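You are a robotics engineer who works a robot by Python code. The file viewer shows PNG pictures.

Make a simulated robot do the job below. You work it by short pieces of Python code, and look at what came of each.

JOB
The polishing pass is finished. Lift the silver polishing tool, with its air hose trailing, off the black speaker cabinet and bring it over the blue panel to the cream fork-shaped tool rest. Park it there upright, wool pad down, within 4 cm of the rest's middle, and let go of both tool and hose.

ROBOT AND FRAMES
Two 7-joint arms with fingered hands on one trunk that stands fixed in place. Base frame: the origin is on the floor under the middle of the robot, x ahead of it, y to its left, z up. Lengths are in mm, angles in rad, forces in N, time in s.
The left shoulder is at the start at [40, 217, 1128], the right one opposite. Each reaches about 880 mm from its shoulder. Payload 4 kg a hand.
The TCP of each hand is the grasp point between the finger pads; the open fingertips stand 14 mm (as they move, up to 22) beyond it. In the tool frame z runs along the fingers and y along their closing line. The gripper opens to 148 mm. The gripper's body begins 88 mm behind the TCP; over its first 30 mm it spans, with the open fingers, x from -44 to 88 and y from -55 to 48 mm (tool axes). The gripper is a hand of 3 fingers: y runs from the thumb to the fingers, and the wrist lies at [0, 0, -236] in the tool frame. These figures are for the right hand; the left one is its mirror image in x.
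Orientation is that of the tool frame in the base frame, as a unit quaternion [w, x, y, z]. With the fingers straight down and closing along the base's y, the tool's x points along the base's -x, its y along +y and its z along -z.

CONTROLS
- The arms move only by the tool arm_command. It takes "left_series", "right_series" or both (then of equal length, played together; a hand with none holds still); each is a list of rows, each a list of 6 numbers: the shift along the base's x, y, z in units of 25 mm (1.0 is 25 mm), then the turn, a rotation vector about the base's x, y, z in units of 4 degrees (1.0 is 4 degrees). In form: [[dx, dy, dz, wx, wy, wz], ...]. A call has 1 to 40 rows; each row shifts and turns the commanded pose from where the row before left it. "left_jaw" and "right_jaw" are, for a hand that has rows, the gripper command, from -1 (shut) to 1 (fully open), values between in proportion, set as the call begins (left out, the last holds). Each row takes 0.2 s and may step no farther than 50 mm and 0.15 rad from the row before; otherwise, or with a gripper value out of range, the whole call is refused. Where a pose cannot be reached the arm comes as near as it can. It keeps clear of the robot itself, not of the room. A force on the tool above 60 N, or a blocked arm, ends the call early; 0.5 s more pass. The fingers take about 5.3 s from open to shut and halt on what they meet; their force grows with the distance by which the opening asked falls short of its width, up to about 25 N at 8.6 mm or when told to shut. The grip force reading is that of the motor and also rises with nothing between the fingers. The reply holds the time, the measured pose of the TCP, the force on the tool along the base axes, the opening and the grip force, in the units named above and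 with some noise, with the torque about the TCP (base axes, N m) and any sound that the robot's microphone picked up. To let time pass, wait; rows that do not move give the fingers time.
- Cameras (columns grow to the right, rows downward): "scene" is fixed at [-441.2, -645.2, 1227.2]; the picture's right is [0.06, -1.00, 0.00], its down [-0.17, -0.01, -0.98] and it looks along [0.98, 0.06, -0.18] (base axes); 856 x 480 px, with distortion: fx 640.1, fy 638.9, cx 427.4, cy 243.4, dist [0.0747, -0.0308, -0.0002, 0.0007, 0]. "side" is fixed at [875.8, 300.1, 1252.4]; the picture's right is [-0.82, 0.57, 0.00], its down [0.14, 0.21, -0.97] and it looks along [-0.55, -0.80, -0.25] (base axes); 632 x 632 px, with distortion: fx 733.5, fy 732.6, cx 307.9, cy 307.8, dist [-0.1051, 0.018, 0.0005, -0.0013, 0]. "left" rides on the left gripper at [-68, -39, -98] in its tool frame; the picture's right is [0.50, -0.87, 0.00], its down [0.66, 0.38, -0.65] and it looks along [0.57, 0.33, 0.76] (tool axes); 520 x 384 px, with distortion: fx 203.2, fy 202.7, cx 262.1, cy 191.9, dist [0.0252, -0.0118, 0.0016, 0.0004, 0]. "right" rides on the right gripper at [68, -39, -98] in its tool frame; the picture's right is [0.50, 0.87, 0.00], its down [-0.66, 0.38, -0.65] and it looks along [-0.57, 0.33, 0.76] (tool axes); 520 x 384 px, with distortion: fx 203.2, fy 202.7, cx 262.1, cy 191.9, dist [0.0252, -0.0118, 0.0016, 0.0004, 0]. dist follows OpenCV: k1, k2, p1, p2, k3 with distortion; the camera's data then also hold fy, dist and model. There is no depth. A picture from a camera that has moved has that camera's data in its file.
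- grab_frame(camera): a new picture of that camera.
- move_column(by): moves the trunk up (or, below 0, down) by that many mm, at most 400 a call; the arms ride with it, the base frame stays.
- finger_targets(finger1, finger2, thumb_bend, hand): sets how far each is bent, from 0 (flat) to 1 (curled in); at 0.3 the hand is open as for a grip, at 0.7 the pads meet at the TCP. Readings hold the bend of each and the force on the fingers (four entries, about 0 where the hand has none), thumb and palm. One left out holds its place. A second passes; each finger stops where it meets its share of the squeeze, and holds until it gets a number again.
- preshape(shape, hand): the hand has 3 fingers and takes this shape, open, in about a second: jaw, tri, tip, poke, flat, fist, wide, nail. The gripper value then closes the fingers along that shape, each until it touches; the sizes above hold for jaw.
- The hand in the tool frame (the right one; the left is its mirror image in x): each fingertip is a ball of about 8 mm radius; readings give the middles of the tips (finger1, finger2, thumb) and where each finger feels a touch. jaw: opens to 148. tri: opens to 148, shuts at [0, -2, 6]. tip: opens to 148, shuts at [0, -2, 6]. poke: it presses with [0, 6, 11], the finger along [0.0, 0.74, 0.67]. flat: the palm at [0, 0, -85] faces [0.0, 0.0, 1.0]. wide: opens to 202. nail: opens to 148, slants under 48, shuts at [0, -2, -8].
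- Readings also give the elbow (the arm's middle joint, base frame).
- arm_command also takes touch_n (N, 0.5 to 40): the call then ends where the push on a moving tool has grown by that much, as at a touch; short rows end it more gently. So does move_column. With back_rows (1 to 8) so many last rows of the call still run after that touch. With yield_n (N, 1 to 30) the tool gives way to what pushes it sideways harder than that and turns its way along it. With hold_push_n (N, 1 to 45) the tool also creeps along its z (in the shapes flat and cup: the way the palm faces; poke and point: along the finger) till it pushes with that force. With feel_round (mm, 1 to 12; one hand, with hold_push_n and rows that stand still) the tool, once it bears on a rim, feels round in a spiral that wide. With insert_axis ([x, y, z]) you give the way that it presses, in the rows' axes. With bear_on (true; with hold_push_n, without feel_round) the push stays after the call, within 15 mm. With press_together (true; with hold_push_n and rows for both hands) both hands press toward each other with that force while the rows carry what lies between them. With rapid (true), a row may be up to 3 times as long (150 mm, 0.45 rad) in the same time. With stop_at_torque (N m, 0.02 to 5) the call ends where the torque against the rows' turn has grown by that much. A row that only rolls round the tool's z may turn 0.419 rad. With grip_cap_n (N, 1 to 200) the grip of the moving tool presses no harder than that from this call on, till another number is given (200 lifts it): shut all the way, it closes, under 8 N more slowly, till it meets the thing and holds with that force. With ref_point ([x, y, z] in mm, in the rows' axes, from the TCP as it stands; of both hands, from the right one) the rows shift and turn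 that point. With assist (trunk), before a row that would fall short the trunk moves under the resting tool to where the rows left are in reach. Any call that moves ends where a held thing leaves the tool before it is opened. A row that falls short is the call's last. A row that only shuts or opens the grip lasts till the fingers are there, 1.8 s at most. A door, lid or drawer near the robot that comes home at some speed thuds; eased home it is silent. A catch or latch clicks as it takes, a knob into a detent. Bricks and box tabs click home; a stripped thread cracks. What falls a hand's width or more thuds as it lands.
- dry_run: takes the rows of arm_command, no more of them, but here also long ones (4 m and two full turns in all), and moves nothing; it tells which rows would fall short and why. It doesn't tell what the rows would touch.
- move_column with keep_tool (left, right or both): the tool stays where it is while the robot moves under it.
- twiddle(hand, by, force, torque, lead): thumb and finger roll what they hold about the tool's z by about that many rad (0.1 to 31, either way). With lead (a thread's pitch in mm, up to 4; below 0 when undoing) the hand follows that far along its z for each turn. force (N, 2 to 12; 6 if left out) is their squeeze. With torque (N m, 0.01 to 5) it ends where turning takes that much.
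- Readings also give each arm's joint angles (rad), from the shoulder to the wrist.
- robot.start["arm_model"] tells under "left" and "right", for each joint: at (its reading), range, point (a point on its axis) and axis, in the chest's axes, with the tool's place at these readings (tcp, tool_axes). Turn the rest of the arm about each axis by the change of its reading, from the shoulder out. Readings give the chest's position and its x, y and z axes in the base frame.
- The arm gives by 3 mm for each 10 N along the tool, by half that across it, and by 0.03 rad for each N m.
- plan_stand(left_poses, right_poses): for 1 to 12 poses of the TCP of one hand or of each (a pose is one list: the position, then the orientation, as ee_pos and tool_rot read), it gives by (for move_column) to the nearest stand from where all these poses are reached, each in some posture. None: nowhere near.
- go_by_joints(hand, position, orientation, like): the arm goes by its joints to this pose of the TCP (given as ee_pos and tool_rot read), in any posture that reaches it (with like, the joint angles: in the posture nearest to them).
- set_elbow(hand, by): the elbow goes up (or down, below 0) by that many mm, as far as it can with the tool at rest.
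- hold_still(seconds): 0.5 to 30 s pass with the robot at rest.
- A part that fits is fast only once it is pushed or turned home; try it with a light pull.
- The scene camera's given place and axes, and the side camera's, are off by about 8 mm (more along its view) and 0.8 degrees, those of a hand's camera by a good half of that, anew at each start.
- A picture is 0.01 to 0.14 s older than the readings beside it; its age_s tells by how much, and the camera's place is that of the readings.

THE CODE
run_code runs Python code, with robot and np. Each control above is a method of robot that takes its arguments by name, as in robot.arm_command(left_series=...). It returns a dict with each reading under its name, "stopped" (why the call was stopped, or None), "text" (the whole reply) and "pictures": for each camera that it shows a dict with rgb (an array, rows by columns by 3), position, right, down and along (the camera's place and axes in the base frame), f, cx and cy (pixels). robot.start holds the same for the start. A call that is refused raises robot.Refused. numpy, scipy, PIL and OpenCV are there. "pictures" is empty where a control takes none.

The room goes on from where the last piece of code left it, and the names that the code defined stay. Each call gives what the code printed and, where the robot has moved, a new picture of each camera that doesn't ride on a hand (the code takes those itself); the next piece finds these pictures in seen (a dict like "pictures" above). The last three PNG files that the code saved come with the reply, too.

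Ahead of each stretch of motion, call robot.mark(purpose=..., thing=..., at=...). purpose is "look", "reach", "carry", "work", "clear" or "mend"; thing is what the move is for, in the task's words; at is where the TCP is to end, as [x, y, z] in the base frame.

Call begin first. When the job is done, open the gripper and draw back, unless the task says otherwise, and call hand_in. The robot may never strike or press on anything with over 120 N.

Request:
begin()

```text
The code runs in /workdir/runs/start0.
time: 0.0
left_ee_pos: [450.8, -38.5, 1240.5]
left_tool_rot: [-0.001, -0.002, 1.0, 0.0]
left_force: [-0.1, -0.3, -0.4]
left_torque: [-0.02, 0.0, -0.02]
left_grip_width: 147.9
left_gripper_force: 0.1
left_shape: jaw
left_bend: [0.3, 0.3, 0.3]
left_finger forces: [0.0, 0.1, 0.0, 0.0, 0.0, 0.1]
left_fingertips: [[-71.6, 40.8, 5.8], [70.6, 41.2, 6.3], [-0.3, -81.6, 6.1]]
left_joint angles: [2.374, -0.017, -1.763, 1.007, -1.635, 2.318, -1.368]
left_elbow: [296.9, 180.4, 1387.9]
right_ee_pos: [406.7, -445.6, 1200.0]
right_tool_rot: [0.0, 0.0, 1.0, 0.001]
right_force: [-0.3, 0.0, -0.5]
right_torque: [-0.01, -0.03, 0.01]
right_grip_width: 147.7
right_gripper_force: 0.1
right_shape: jaw
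right_bend: [0.3, 0.3, 0.3]
right_finger forces: [0.1, 0.1, 0.0, 0.0, 0.0, 0.0]
right_fingertips: [[71.1, 40.7, 6.1], [-70.5, 41.6, 6.6], [0.4, -82.1, 5.2]]
right_joint angles: [2.14, -0.145, 1.342, 1.435, 0.068, 2.464, -0.84]
right_elbow: [344.6, -193.6, 1331.4]
trunk travel left (down, up): [-298.0, 207.0]
chest position: [5.8, -1.9, 1127.9]
chest axes: [[1.0, 0.0002, -0.0044], [-0.0002, 1.0, 0.0011], [0.0044, -0.0011, 1.0]]
at 0 s; pictures: scene, side
```

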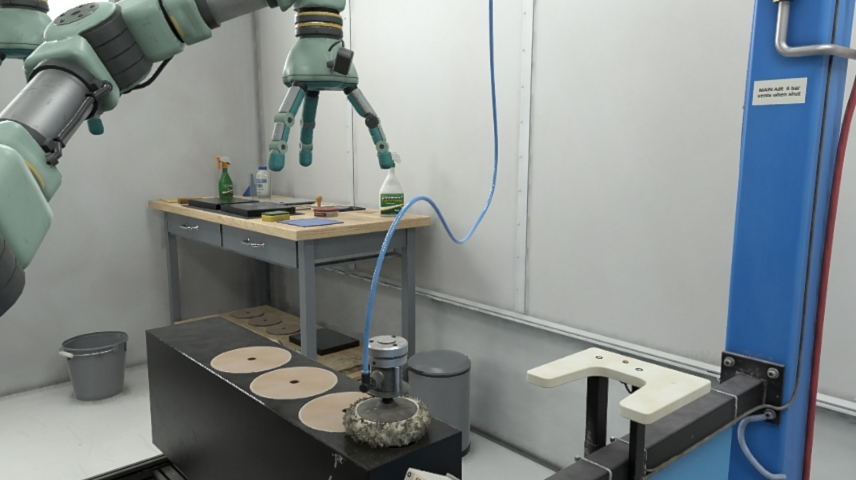

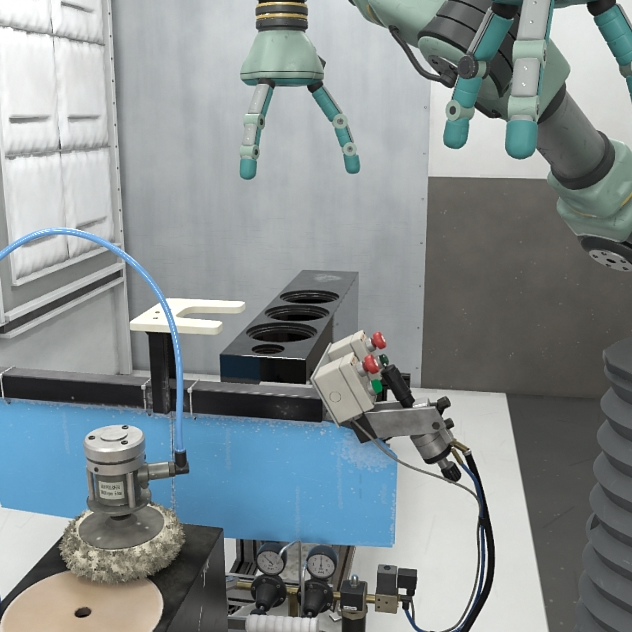

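```python
import numpy as np, cv2
from PIL import Image
print(robot.start.keys())
print(robot.start['arm_model'])
P={}
for c in ['scene','side','left','right']:
    r=robot.grab_frame(camera=c)
    p=r['pictures'][c]; P[c]=p
    print(c,{k:v for k,v in p.items() if k!='rgb'})
    Image.fromarray(p['rgb']).save(f'{c}0.png')
for c in ['left','right']:
    Image.fromarray(P[c]['rgb']).resize((1560,1152),Image.LANCZOS).save(f'{c}0b.png')
```

```text
dict_keys(['stopped', 'text', 'time', 'left_ee_pos', 'left_tool_rot', 'left_force', 'left_torque', 'left_grip_width', 'left_gripper_force', 'left_shape', 'left_bend', 'left_finger forces', 'left_fingertips', 'left_joint angles', 'left_elbow', 'right_ee_pos', 'right_tool_rot', 'right_force', 'right_torque', 'right_grip_width', 'right_gripper_force', 'right_shape', 'right_bend', 'right_finger forces', 'right_fingertips', 'right_joint angles', 'right_elbow', 'trunk travel left (down, up)', 'chest position', 'chest axes', 'pictures', 'arm_model'])
{'left': {'at': [2.37452, -0.0178, -1.76278, 1.00653, -1.63572, 2.31867, -1.36869], 'range': [[-1.15192, 2.96706], [-0.40143, 2.56563], [-2.56563, 2.56563], [0.03491, 2.51327], [-2.86234, 2.86234], [-2.86234, 2.86234], [-3.00197, 3.00197]], 'point': [[35.0, 147.7, 0.8], [35.0, 217.8, 0.7], [110.7, 216.0, 79.9], [291.1, 182.1, 260.4], [348.9, 122.9, 304.7], [438.8, -35.5, 354.8], [439.2, -35.6, 299.8]], 'axis': [[0.0, -1.0, 0.0011], [-0.723, 0.0008, 0.6909], [-0.6908, 0.017, -0.7229], [0.712, 0.1901, -0.6759], [-0.4758, 0.8385, -0.2654], [0.1682, 0.8499, 0.4993], [-0.0075, 0.0025, 1.0]], 'slides': [False, False, False, False, False, False, False], 'tcp': [440.6, -36.1, 119.2], 'tool_axes': [[-1.0, -0.0023, -0.0075], [-0.0023, 1.0, -0.0025], [0.0075, -0.0025, -1.0]]}, 'right': {'at': [2.1396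, -0.14486, 1.34286, 1.43466, 0.06859, 2.46388, -0.83863], 'range': [[-1.15192, 2.96706], [-0.40143, 2.56563], [-2.56563, 2.56563], [0.03491, 2.51327], [-2.86234, 2.86234], [-2.86234, 2.86234], [-3.00197, 3.00197]], 'point': [[35.0, -145.1, 1.1], [35.0, -215.3, 1.2], [126.1, -199.4, 60.0], [338.5, -191.3, 205.2], [373.0, -266.2, 250.1], [393.5, -442.8, 313.8], [393.9, -442.9, 258.8]], 'axis': [[0.0, -1.0, 0.0011], [0.5423, -0.0009, -0.8402], [0.8314, 0.145, 0.5365], [0.5557, -0.2245, -0.8005], [0.1085, -0.935, 0.3376], [0.5833, -0.6453, -0.4933], [0.0086, -0.0029, -1.0]], 'slides': [False, False, False, False, False, False, False], 'tcp': [395.5, -443.5, 78.2], 'tool_axes': [[-1.0, -0.0003, -0.0086], [-0.0003, 1.0, -0.0029], [0.0086, -0.0029, -1.0]]}}
scene {'position': array([-441.2, -645.2, 1227.2]), 'right': array([ 0.0592, -0.9982,  0.    ]), 'down': array([-0.1748, -0.0104, -0.9845]), 'along': array([ 0.9828,  0.0583, -0.1751]), 'f': 640.1, 'cx': 427.4, 'cy': 243.4, 'fy': 638.9, 'dist': array([ 0.0747, -0.0308, -0.0002,  0.0007,  0.    ]), 'model': 'radial', 'age_s': 0.09}
side {'position': array([ 875.8,  300.1, 1252.4]), 'right': array([-0.8248,  0.5654,  0.    ]), 'down': array([ 0.1426,  0.208 , -0.9677]), 'along': array([-0.5471, -0.7982, -0.2521]), 'f': 733.5, 'cx': 307.9, 'cy': 307.8, 'fy': 732.6, 'dist': array([-0.1051,  0.018 ,  0.0005, -0.0013,  0.    ]), 'model': 'radial', 'age_s': 0.076}
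left {'position': array([ 520.4,  -77.9, 1339. ]), 'right': array([-4.976e-01, -8.674e-01,  3.000e-04]), 'down': array([-0.6553,  0.3763,  0.655 ]), 'along': array([-0.5683,  0.3257, -0.7557]), 'f': 203.2, 'cx': 262.1, 'cy': 191.9, 'fy': 202.7, 'dist': array([ 0.0252, -0.0118,  0.0016,  0.0004,  0.    ]), 'model': 'radial', 'age_s': 0.043}
right {'position': array([ 337.4, -485.3, 1299.3]), 'right': array([-0.5012,  0.8654, -0.0011]), 'down': array([0.6538, 0.3795, 0.6546]), 'along': array([ 0.5668,  0.3273, -0.756 ]), 'f': 203.2, 'cx': 262.1, 'cy': 191.9, 'fy': 202.7, 'dist': array([ 0.0252, -0.0118,  0.0016,  0.0004,  0.    ]), 'model': 'radial', 'age_s': 0.023}
at 0 s; pictures: right0.png, left0b.png, right0b.png
```

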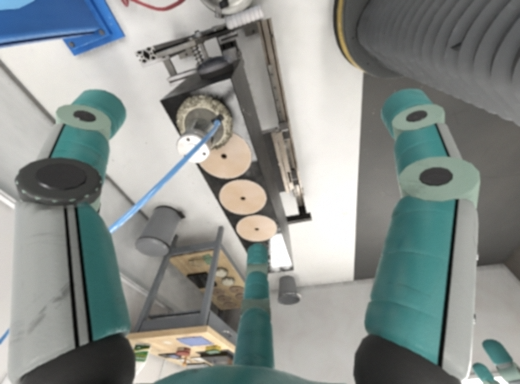

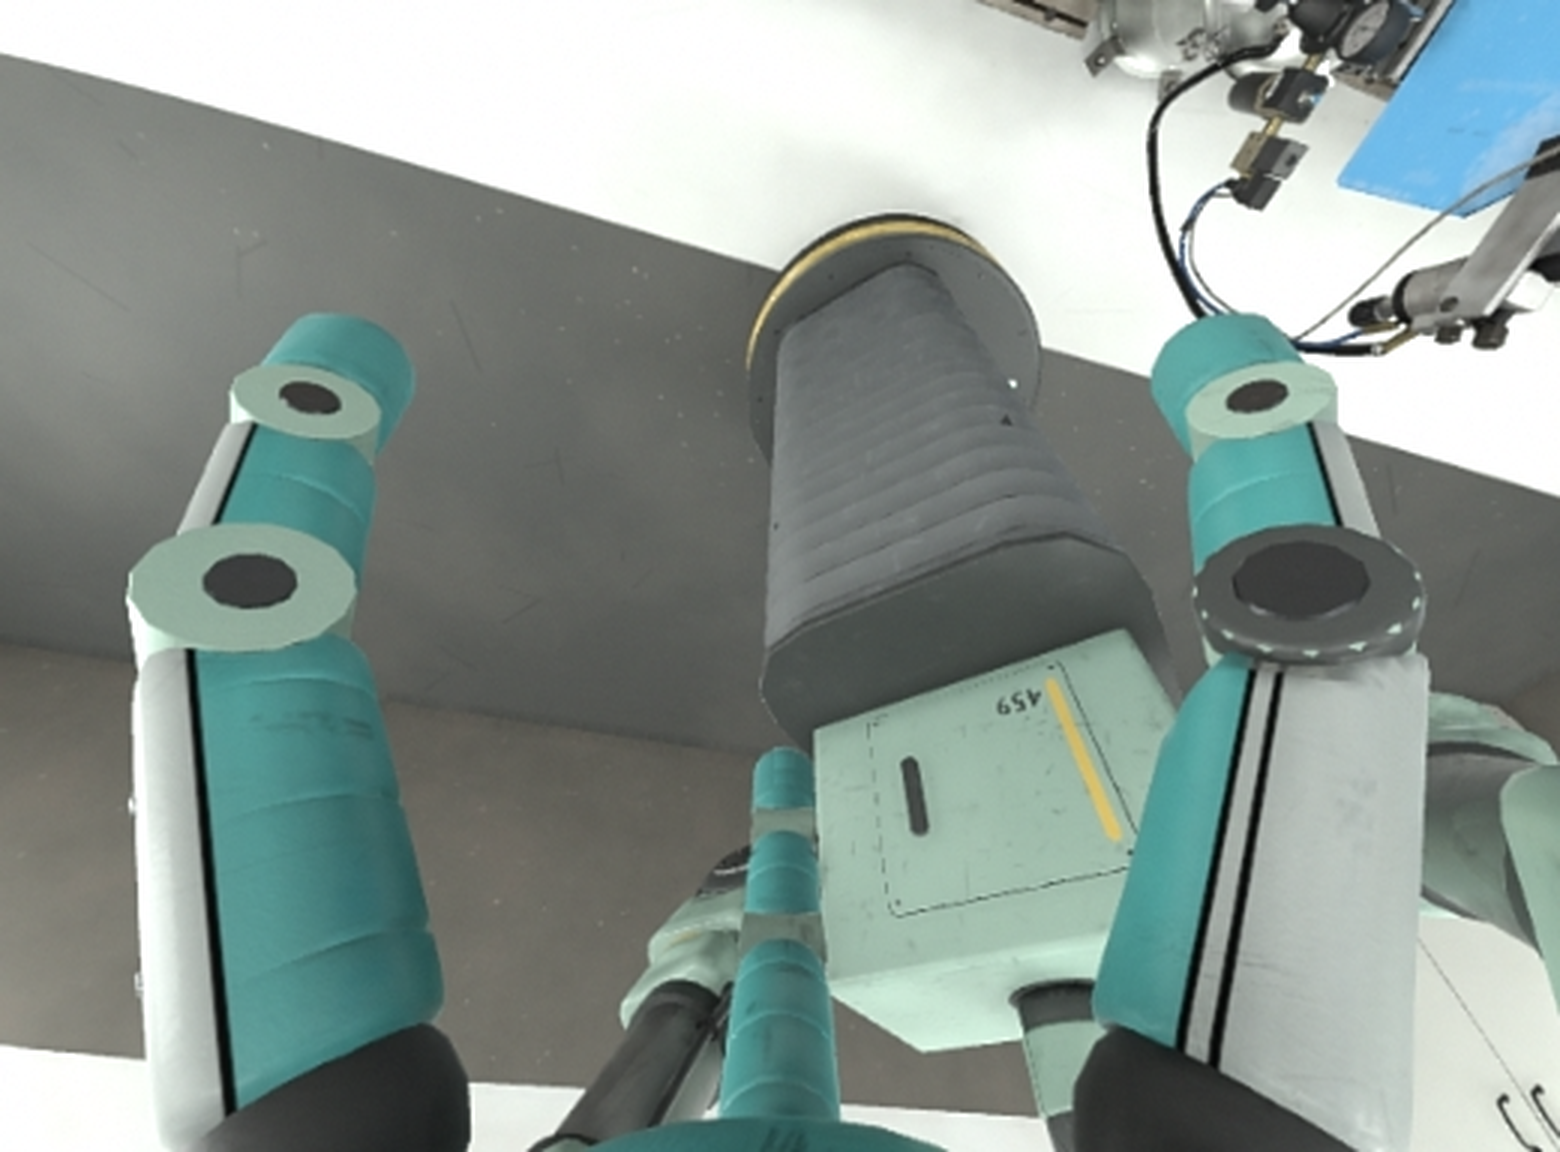

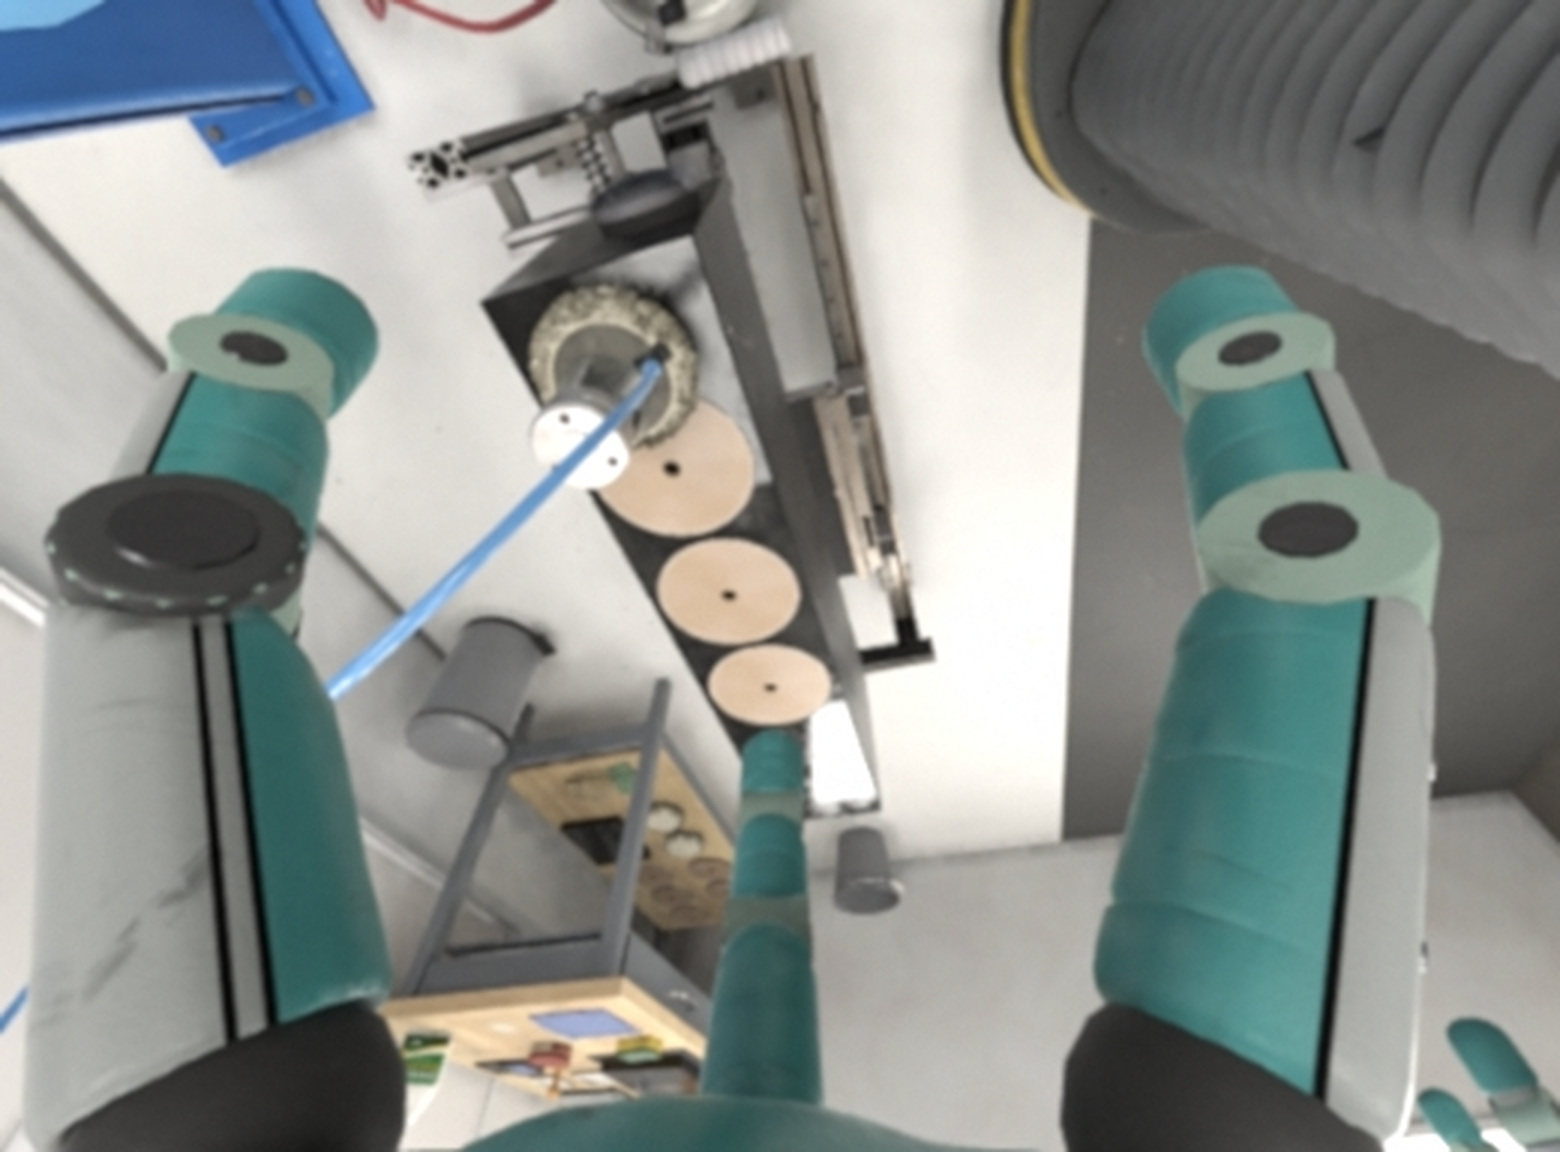

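```python
def crop(p,box,s,name,grid=20):
    im=Image.fromarray(p['rgb'] if isinstance(p,dict) else p).crop(box)
    im=im.resize((im.width*s,im.height*s),Image.BICUBIC)
    a=np.array(im).copy()
    for x in range((box[0]//grid+1)*grid,box[2],grid):
        X=int((x-box[0]+.5)*s); cv2.line(a,(X,0),(X,10),(255,0,0),1); cv2.putText(a,str(x),(X-12,22),0,.4,(255,0,0),1)
        for y in range((box[1]//grid+1)*grid,box[3],grid):
            Y=int((y-box[1]+.5)*s); cv2.circle(a,(X,Y),1,(255,0,0),-1)
    for y in range((box[1]//grid+1)*grid,box[3],grid):
        Y=int((y-box[1]+.5)*s); cv2.line(a,(0,Y),(10,Y),(255,0,0),1); cv2.putText(a,str(y),(12,Y+4),0,.4,(255,0,0),1)
    Image.fromarray(a).save(name)
crop(P['scene'],(320,300,480,480),7,'a.png')
crop(P['side'],(40,400,240,600),6,'b.png')
crop(P['scene'],(500,320,800,480),5,'c.png')
```

```text
at 0 s; pictures: a.png, b.png, c.png
```

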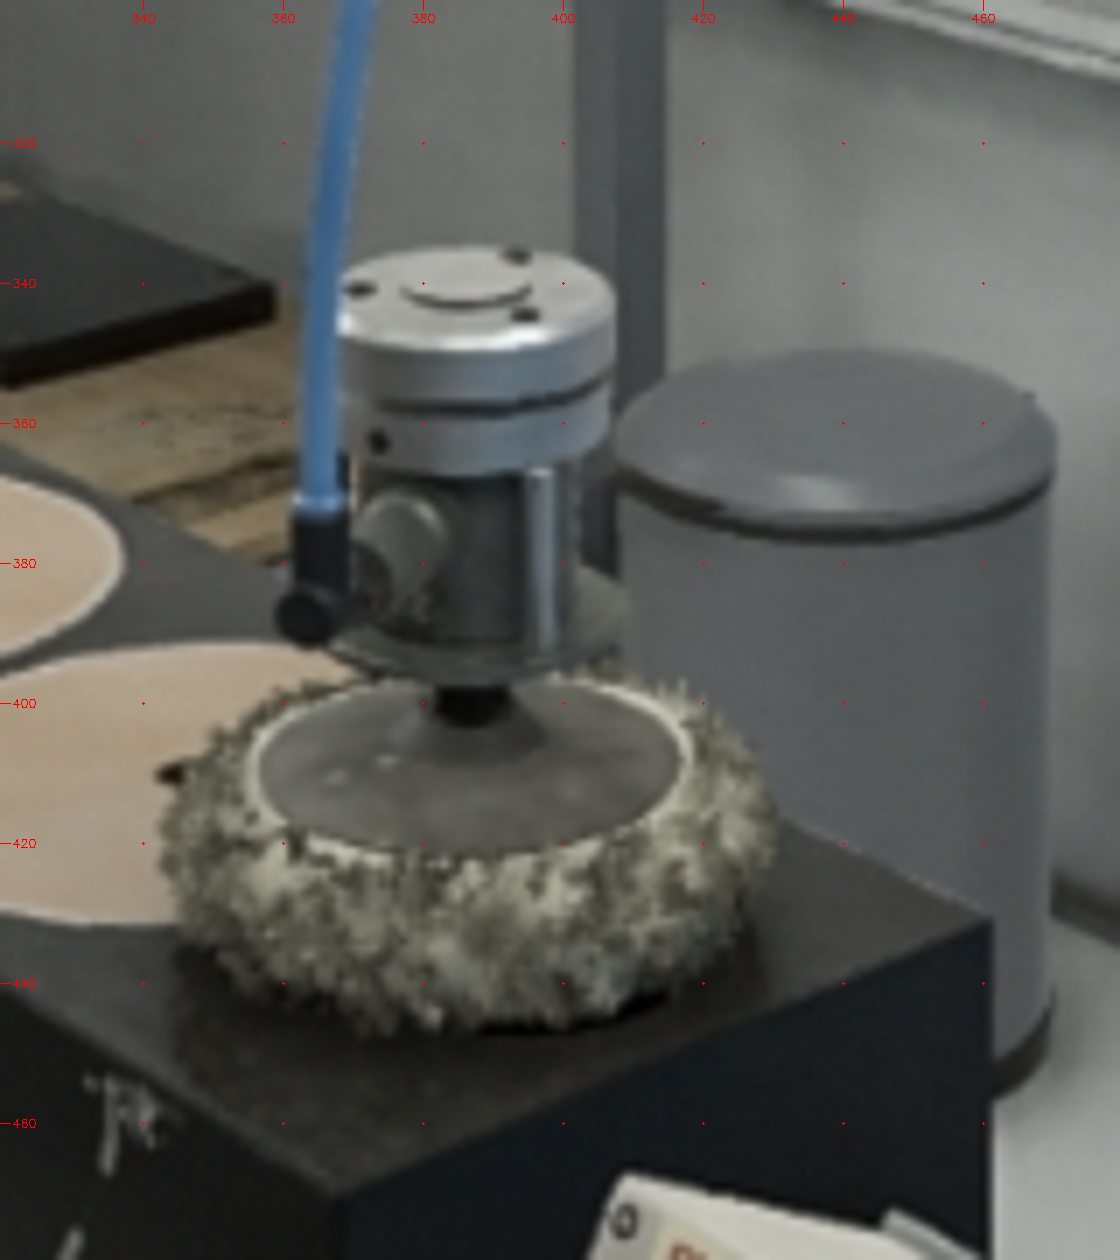

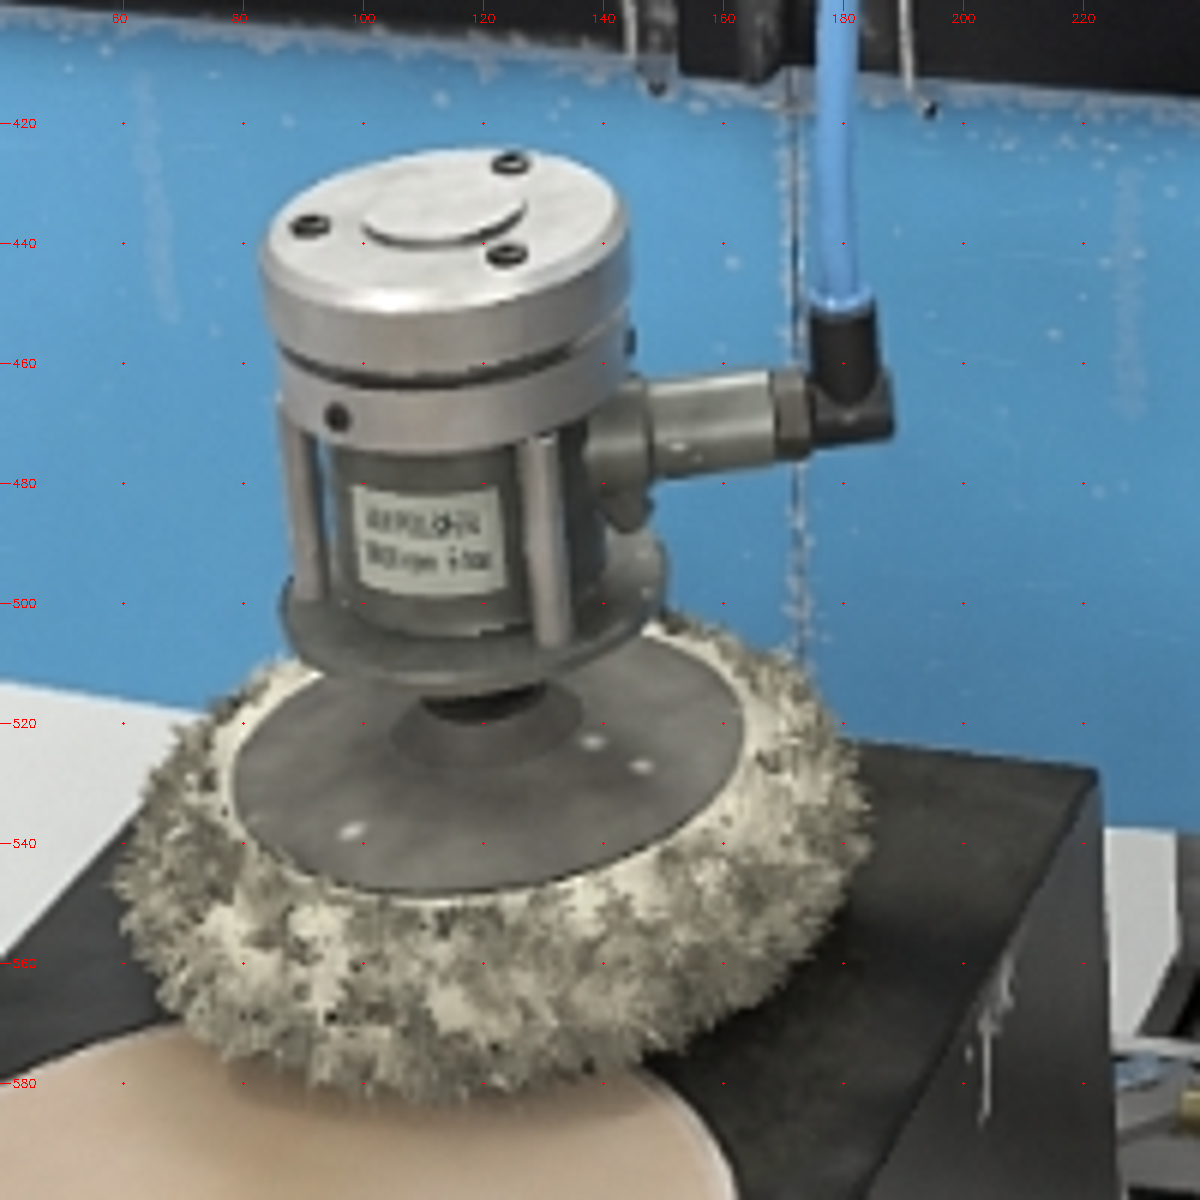

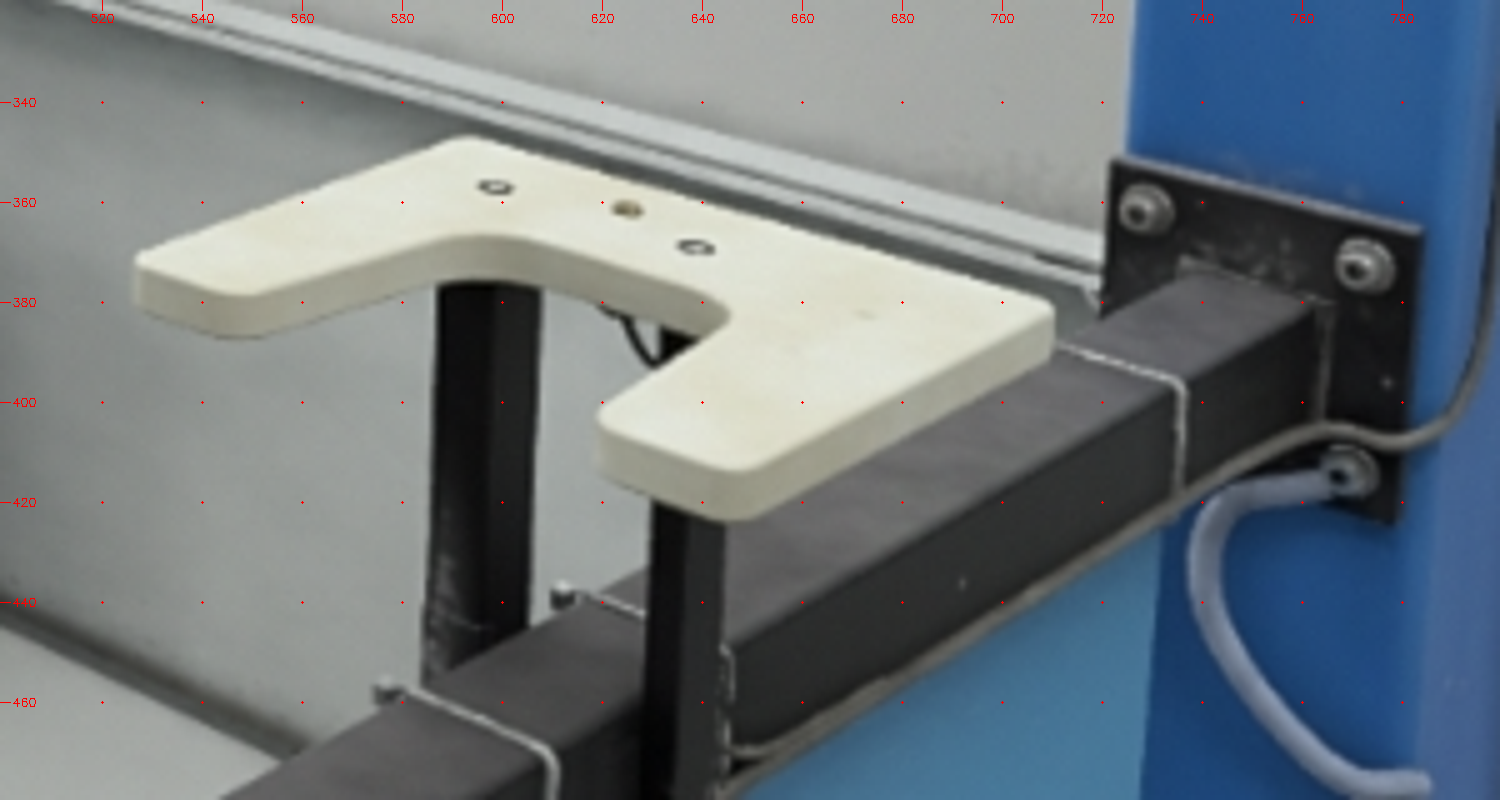

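```python
crop(P['side'],(115,275,275,425),8,'a.png',10)
crop(P['right'],(150,70,270,190),9,'b.png',10)
crop(P['side'],(260,300,500,560),5,'c.png')
```

```text
at 0 s; pictures: a.png, b.png, c.png
```

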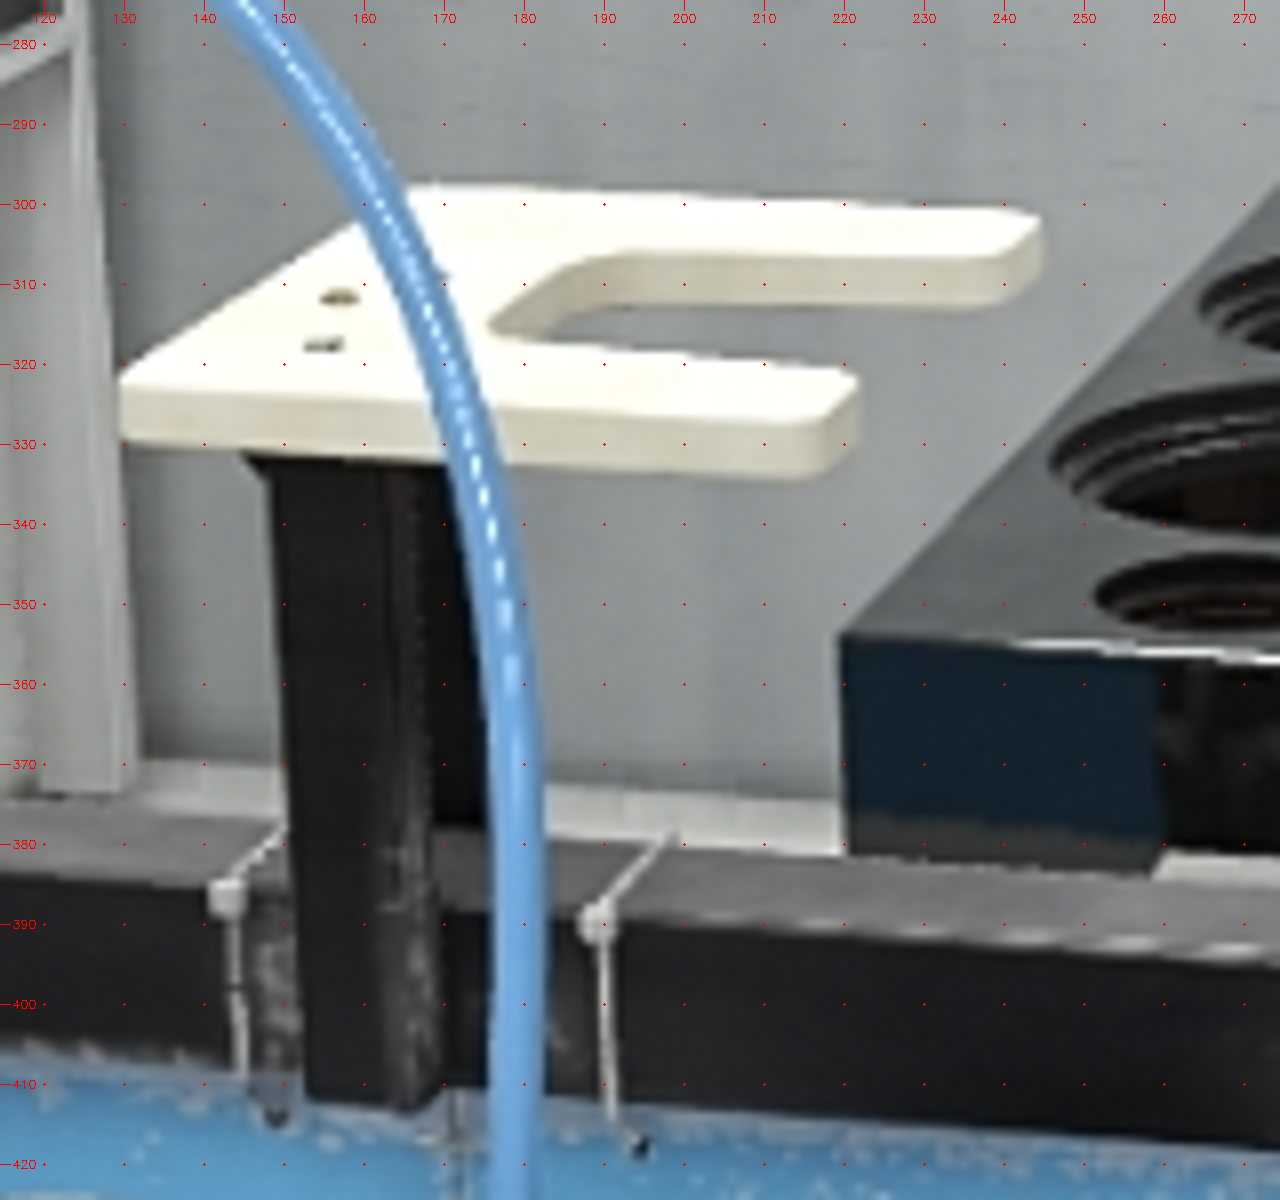

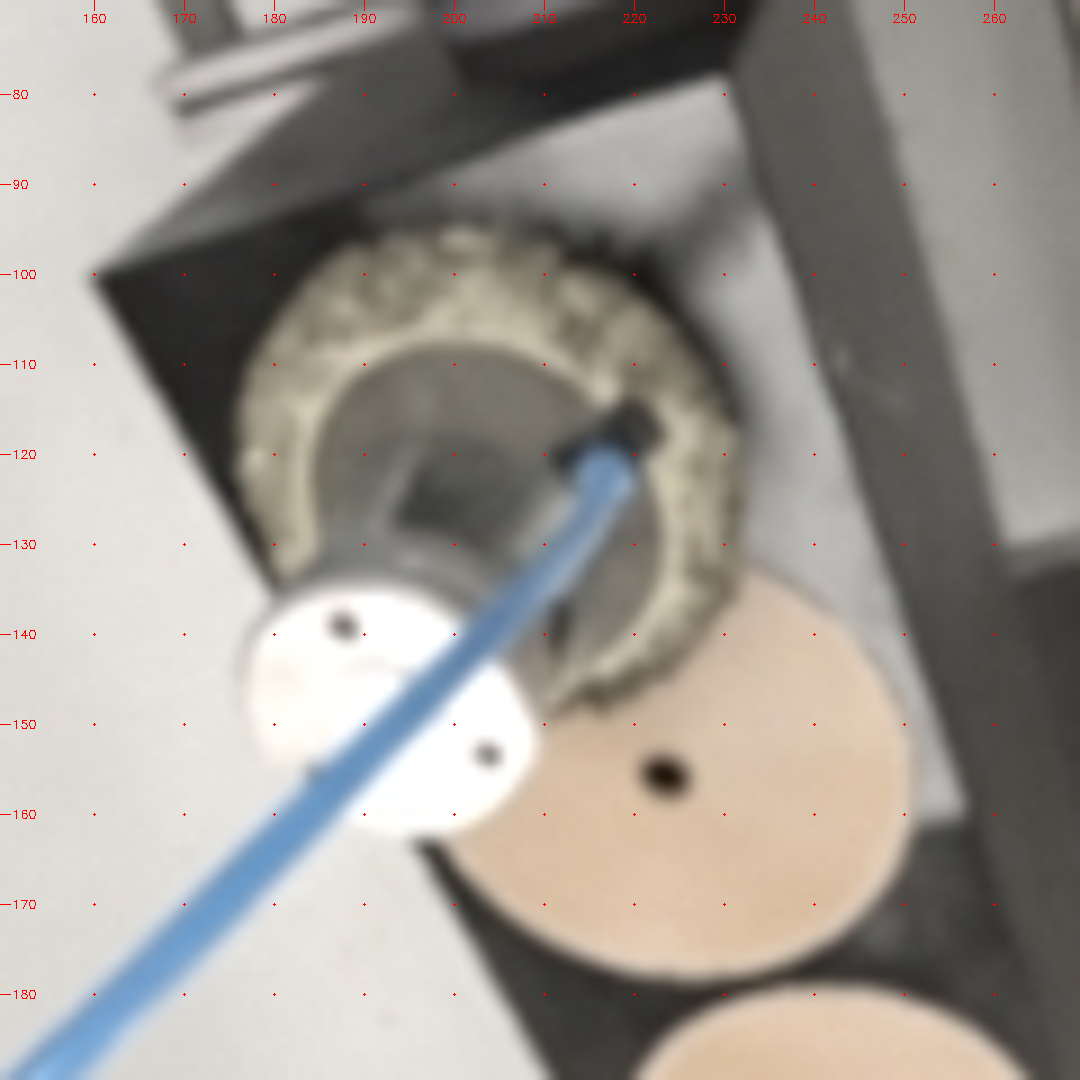

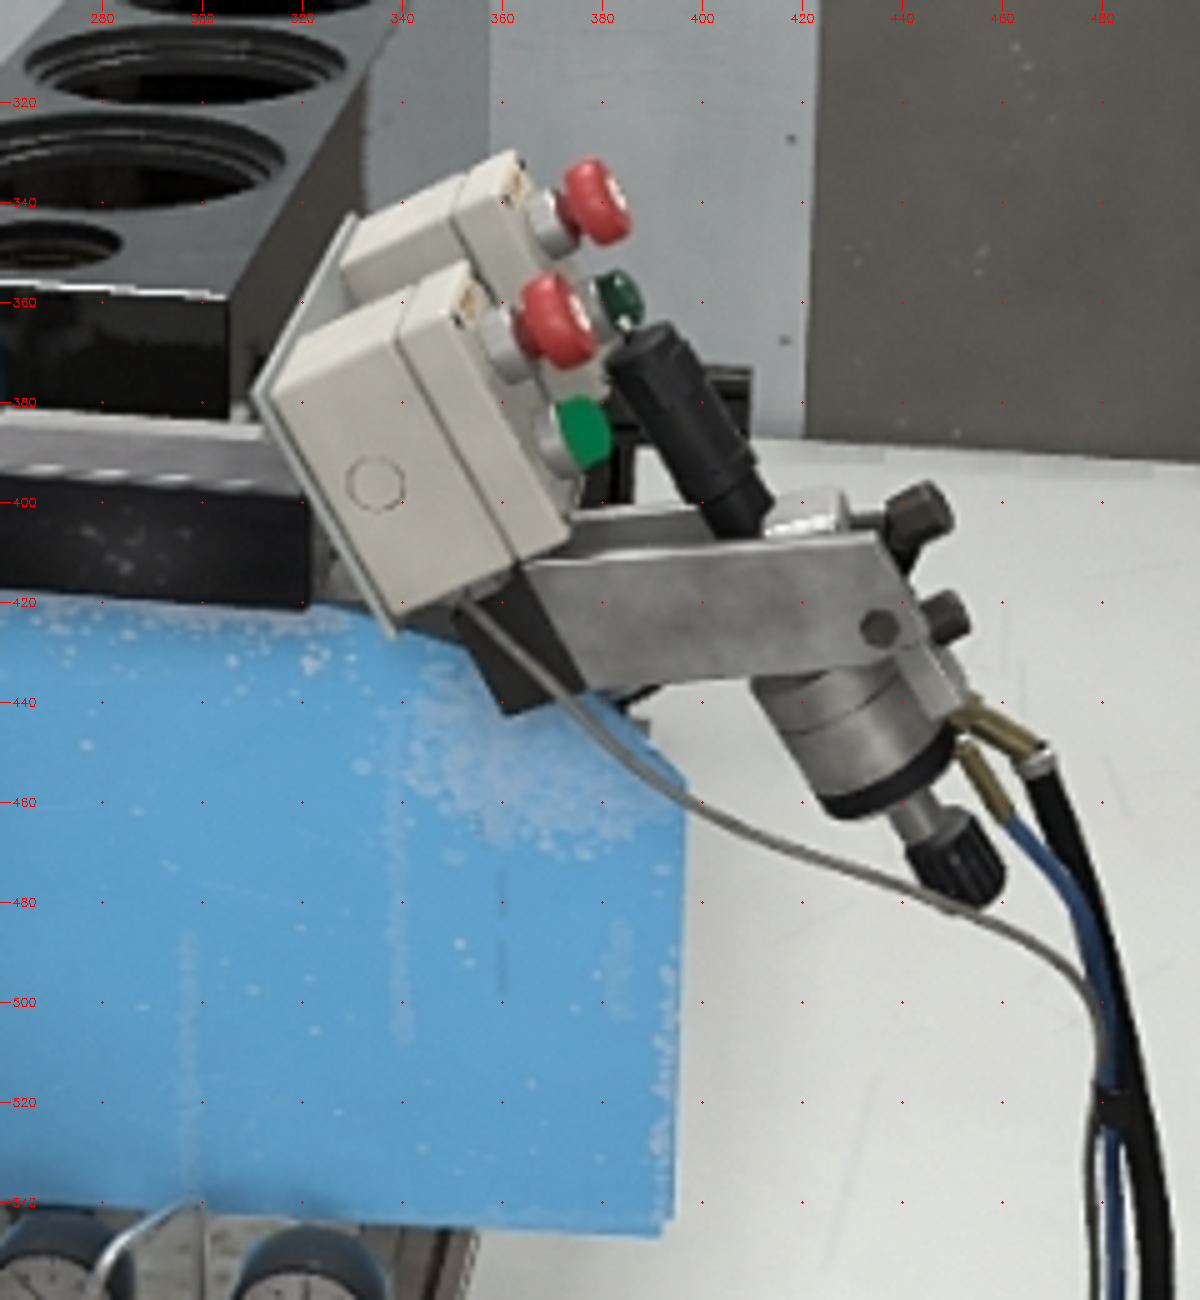

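```python
from scipy.spatial.transform import Rotation as Rot
from scipy.optimize import least_squares
def K(p): return np.array([[p['f'],0,p['cx']],[0,p['fy'],p['cy']],[0,0,1.]])
def Rm(p):
    R=np.array([p['right'],p['down'],p['along']]); U,S,V=np.linalg.svd(R); return U@V
def ray(p,uv):
    n=cv2.undistortPoints(np.array([[uv]],float),K(p),np.array(p['dist'],float))[0,0]
    d=Rm(p).T@np.array([n[0],n[1],1]); return np.array(p['position'],float),d/np.linalg.norm(d)
def proj(p,X):
    X=np.atleast_2d(np.array(X,float)); Xc=(X-p['position'])@Rm(p).T
    return cv2.projectPoints(Xc,np.zeros(3),np.zeros(3),K(p),np.array(p['dist'],float))[0][:,0]
def tri(obs):
    A=np.zeros((3,3));b=np.zeros(3);rs=[ray(p,uv) for p,uv in obs]
    for o,d in rs:
        M=np.eye(3)-np.outer(d,d);A+=M;b+=M@o
    X=np.linalg.solve(A,b)
    return X,[round(float(np.linalg.norm(np.cross(X-o,d))),1) for o,d in rs]
def onz(p,uv,z):
    o,d=ray(p,uv); return o+d*(z-o[2])/d[2]
def qR(q): return Rot.from_quat([q[1],q[2],q[3],q[0]])
def Rq(R):
    q=R.as_quat(); return [float(q[3]),float(q[0]),float(q[1]),float(q[2])]
np.set_printoptions(precision=1,suppress=True)
pts={
 'top':dict(scene=(386,340),side=(113.2,434.3),right=(192.5,148.5)),
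 'scrA':dict(scene=(394.5,344.4),side=(124.5,426.6),right=(187.6,139)),
 'scrB':dict(scene=(371,340.9),side=(124,442),right=(203.7,153.3)),
 'scrC':dict(scene=(393.4,336),side=(91.2,437)),
 'elbowtop':dict(scene=(365.3,371.3),side=(179.6,449.8),right=(216.8,122.7)),
 'cabFR':dict(scene=(368.3,469.5),side=(222.3,527.7),right=(230.5,78)),
 'cabFL':dict(scene=(461.3,431),right=(159.8,100.3)),
 'hole1':dict(scene=(344.3,410.2),side=(83,612.5),right=(223.3,155.8)),
 'hole2':dict(scene=(293.5,382),right=(242.7,198)),
 'hole3':dict(scene=(251.5,358.5),right=(256.5,228.8)),
 'brass':dict(scene=(625,361.2),side=(157,311.8)),
 'rs1':dict(scene=(598.6,357),side=(155,317.6)),
 'rBL':dict(scene=(593.5,346),side=(127.5,323)),
 'rBR':dict(scene=(713,381),side=(165,297.5)),
 'rFR':dict(scene=(647,415.5),side=(246,300.7)),
 'rFL':dict(scene=(523.5,372),side=(217.5,327.5)),
 'tie1':dict(scene=(612,438.7),side=(143,386.6)),
 'tie2':dict(scene=(577,457.6),side=(189.3,389.3)),
}
for k,v in pts.items(): print(k,*tri([(P[c],uv) for c,uv in v.items()]))
s=robot.start
for h in ['left','right']:
    T=np.array(s[h+'_ee_pos'])+qR(s[h+'_tool_rot']).apply(np.array(s[h+'_fingertips']))
    print(h,T)
    for c in ['scene','side']: print(c,proj(P[c],T))
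crop(P['scene'],(250,60,420,190),7,'a.png',10)
crop(P['side'],(220,80,380,200),7,'b.png',10)
crop(P['side'],(420,40,632,180),6,'c.png',10)
```

```text
top [ 612.1 -510.   876.3] [6.8, 4.5, 6.8]
scrA [ 592.8 -526.4  875.9] [7.4, 5.5, 8.3]
scrB [ 609.6 -483.7  875.8] [7.7, 5.4, 8.3]
scrC [ 630.6 -523.4  873.3] [2.9, 2.9]
elbowtop [ 539.2 -484.1  847.1] [6.5, 5.9, 8.0]
cabFR [ 477.2 -496.5  709.5] [4.3, 5.3, 6.6]
cabFL [ 639.2 -643.2  693.4] [1.3, 1.3]
hole1 [ 696.  -421.2  709. ] [7.8, 5.0, 9.3]
hole2 [ 868.1 -273.1  683.5] [2.0, 2.0]
hole3 [1015.5 -128.7  681.2] [4.3, 4.3]
brass [ 396.9 -861.2  922.7] [2.6, 2.6]
rs1 [ 413.8 -830.2  921.7] [2.7, 2.7]
rBL [ 462.3 -832.6  919.9] [2.1, 2.1]
rBR [ 341.2 -953.5  921.4] [3.1, 3.1]
rFR [ 228.9 -843.7  923. ] [1.9, 1.9]
rFL [ 351.1 -722.9  920.6] [1.8, 1.8]
tie1 [ 432.5 -857.4  793.2] [2.0, 2.0]
tie2 [ 371.4 -798.   794.5] [1.5, 1.5]
left [[ 522.2    2.6 1234.6]
 [ 380.     2.4 1234.3]
 [ 451.4 -120.1 1234.4]]
scene [[ 34.6 122. ]
 [-39.7 120.6]
 [ 88.4 122.3]]
side [[512.8 150.2]
 [641.6 148.3]
 [450.5 142.5]]
right [[ 335.6 -404.9 1194. ]
 [ 477.2 -404.  1193.5]
 [ 406.3 -527.7 1194.6]]
scene [[268.1 156.8]
 [297.6 153.1]
 [376.5 154.6]]
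side [[347.2 168.2]
 [244.2 173.6]
 [244.6 164.5]]
at 0 s; pictures: a.png, b.png, c.png
```

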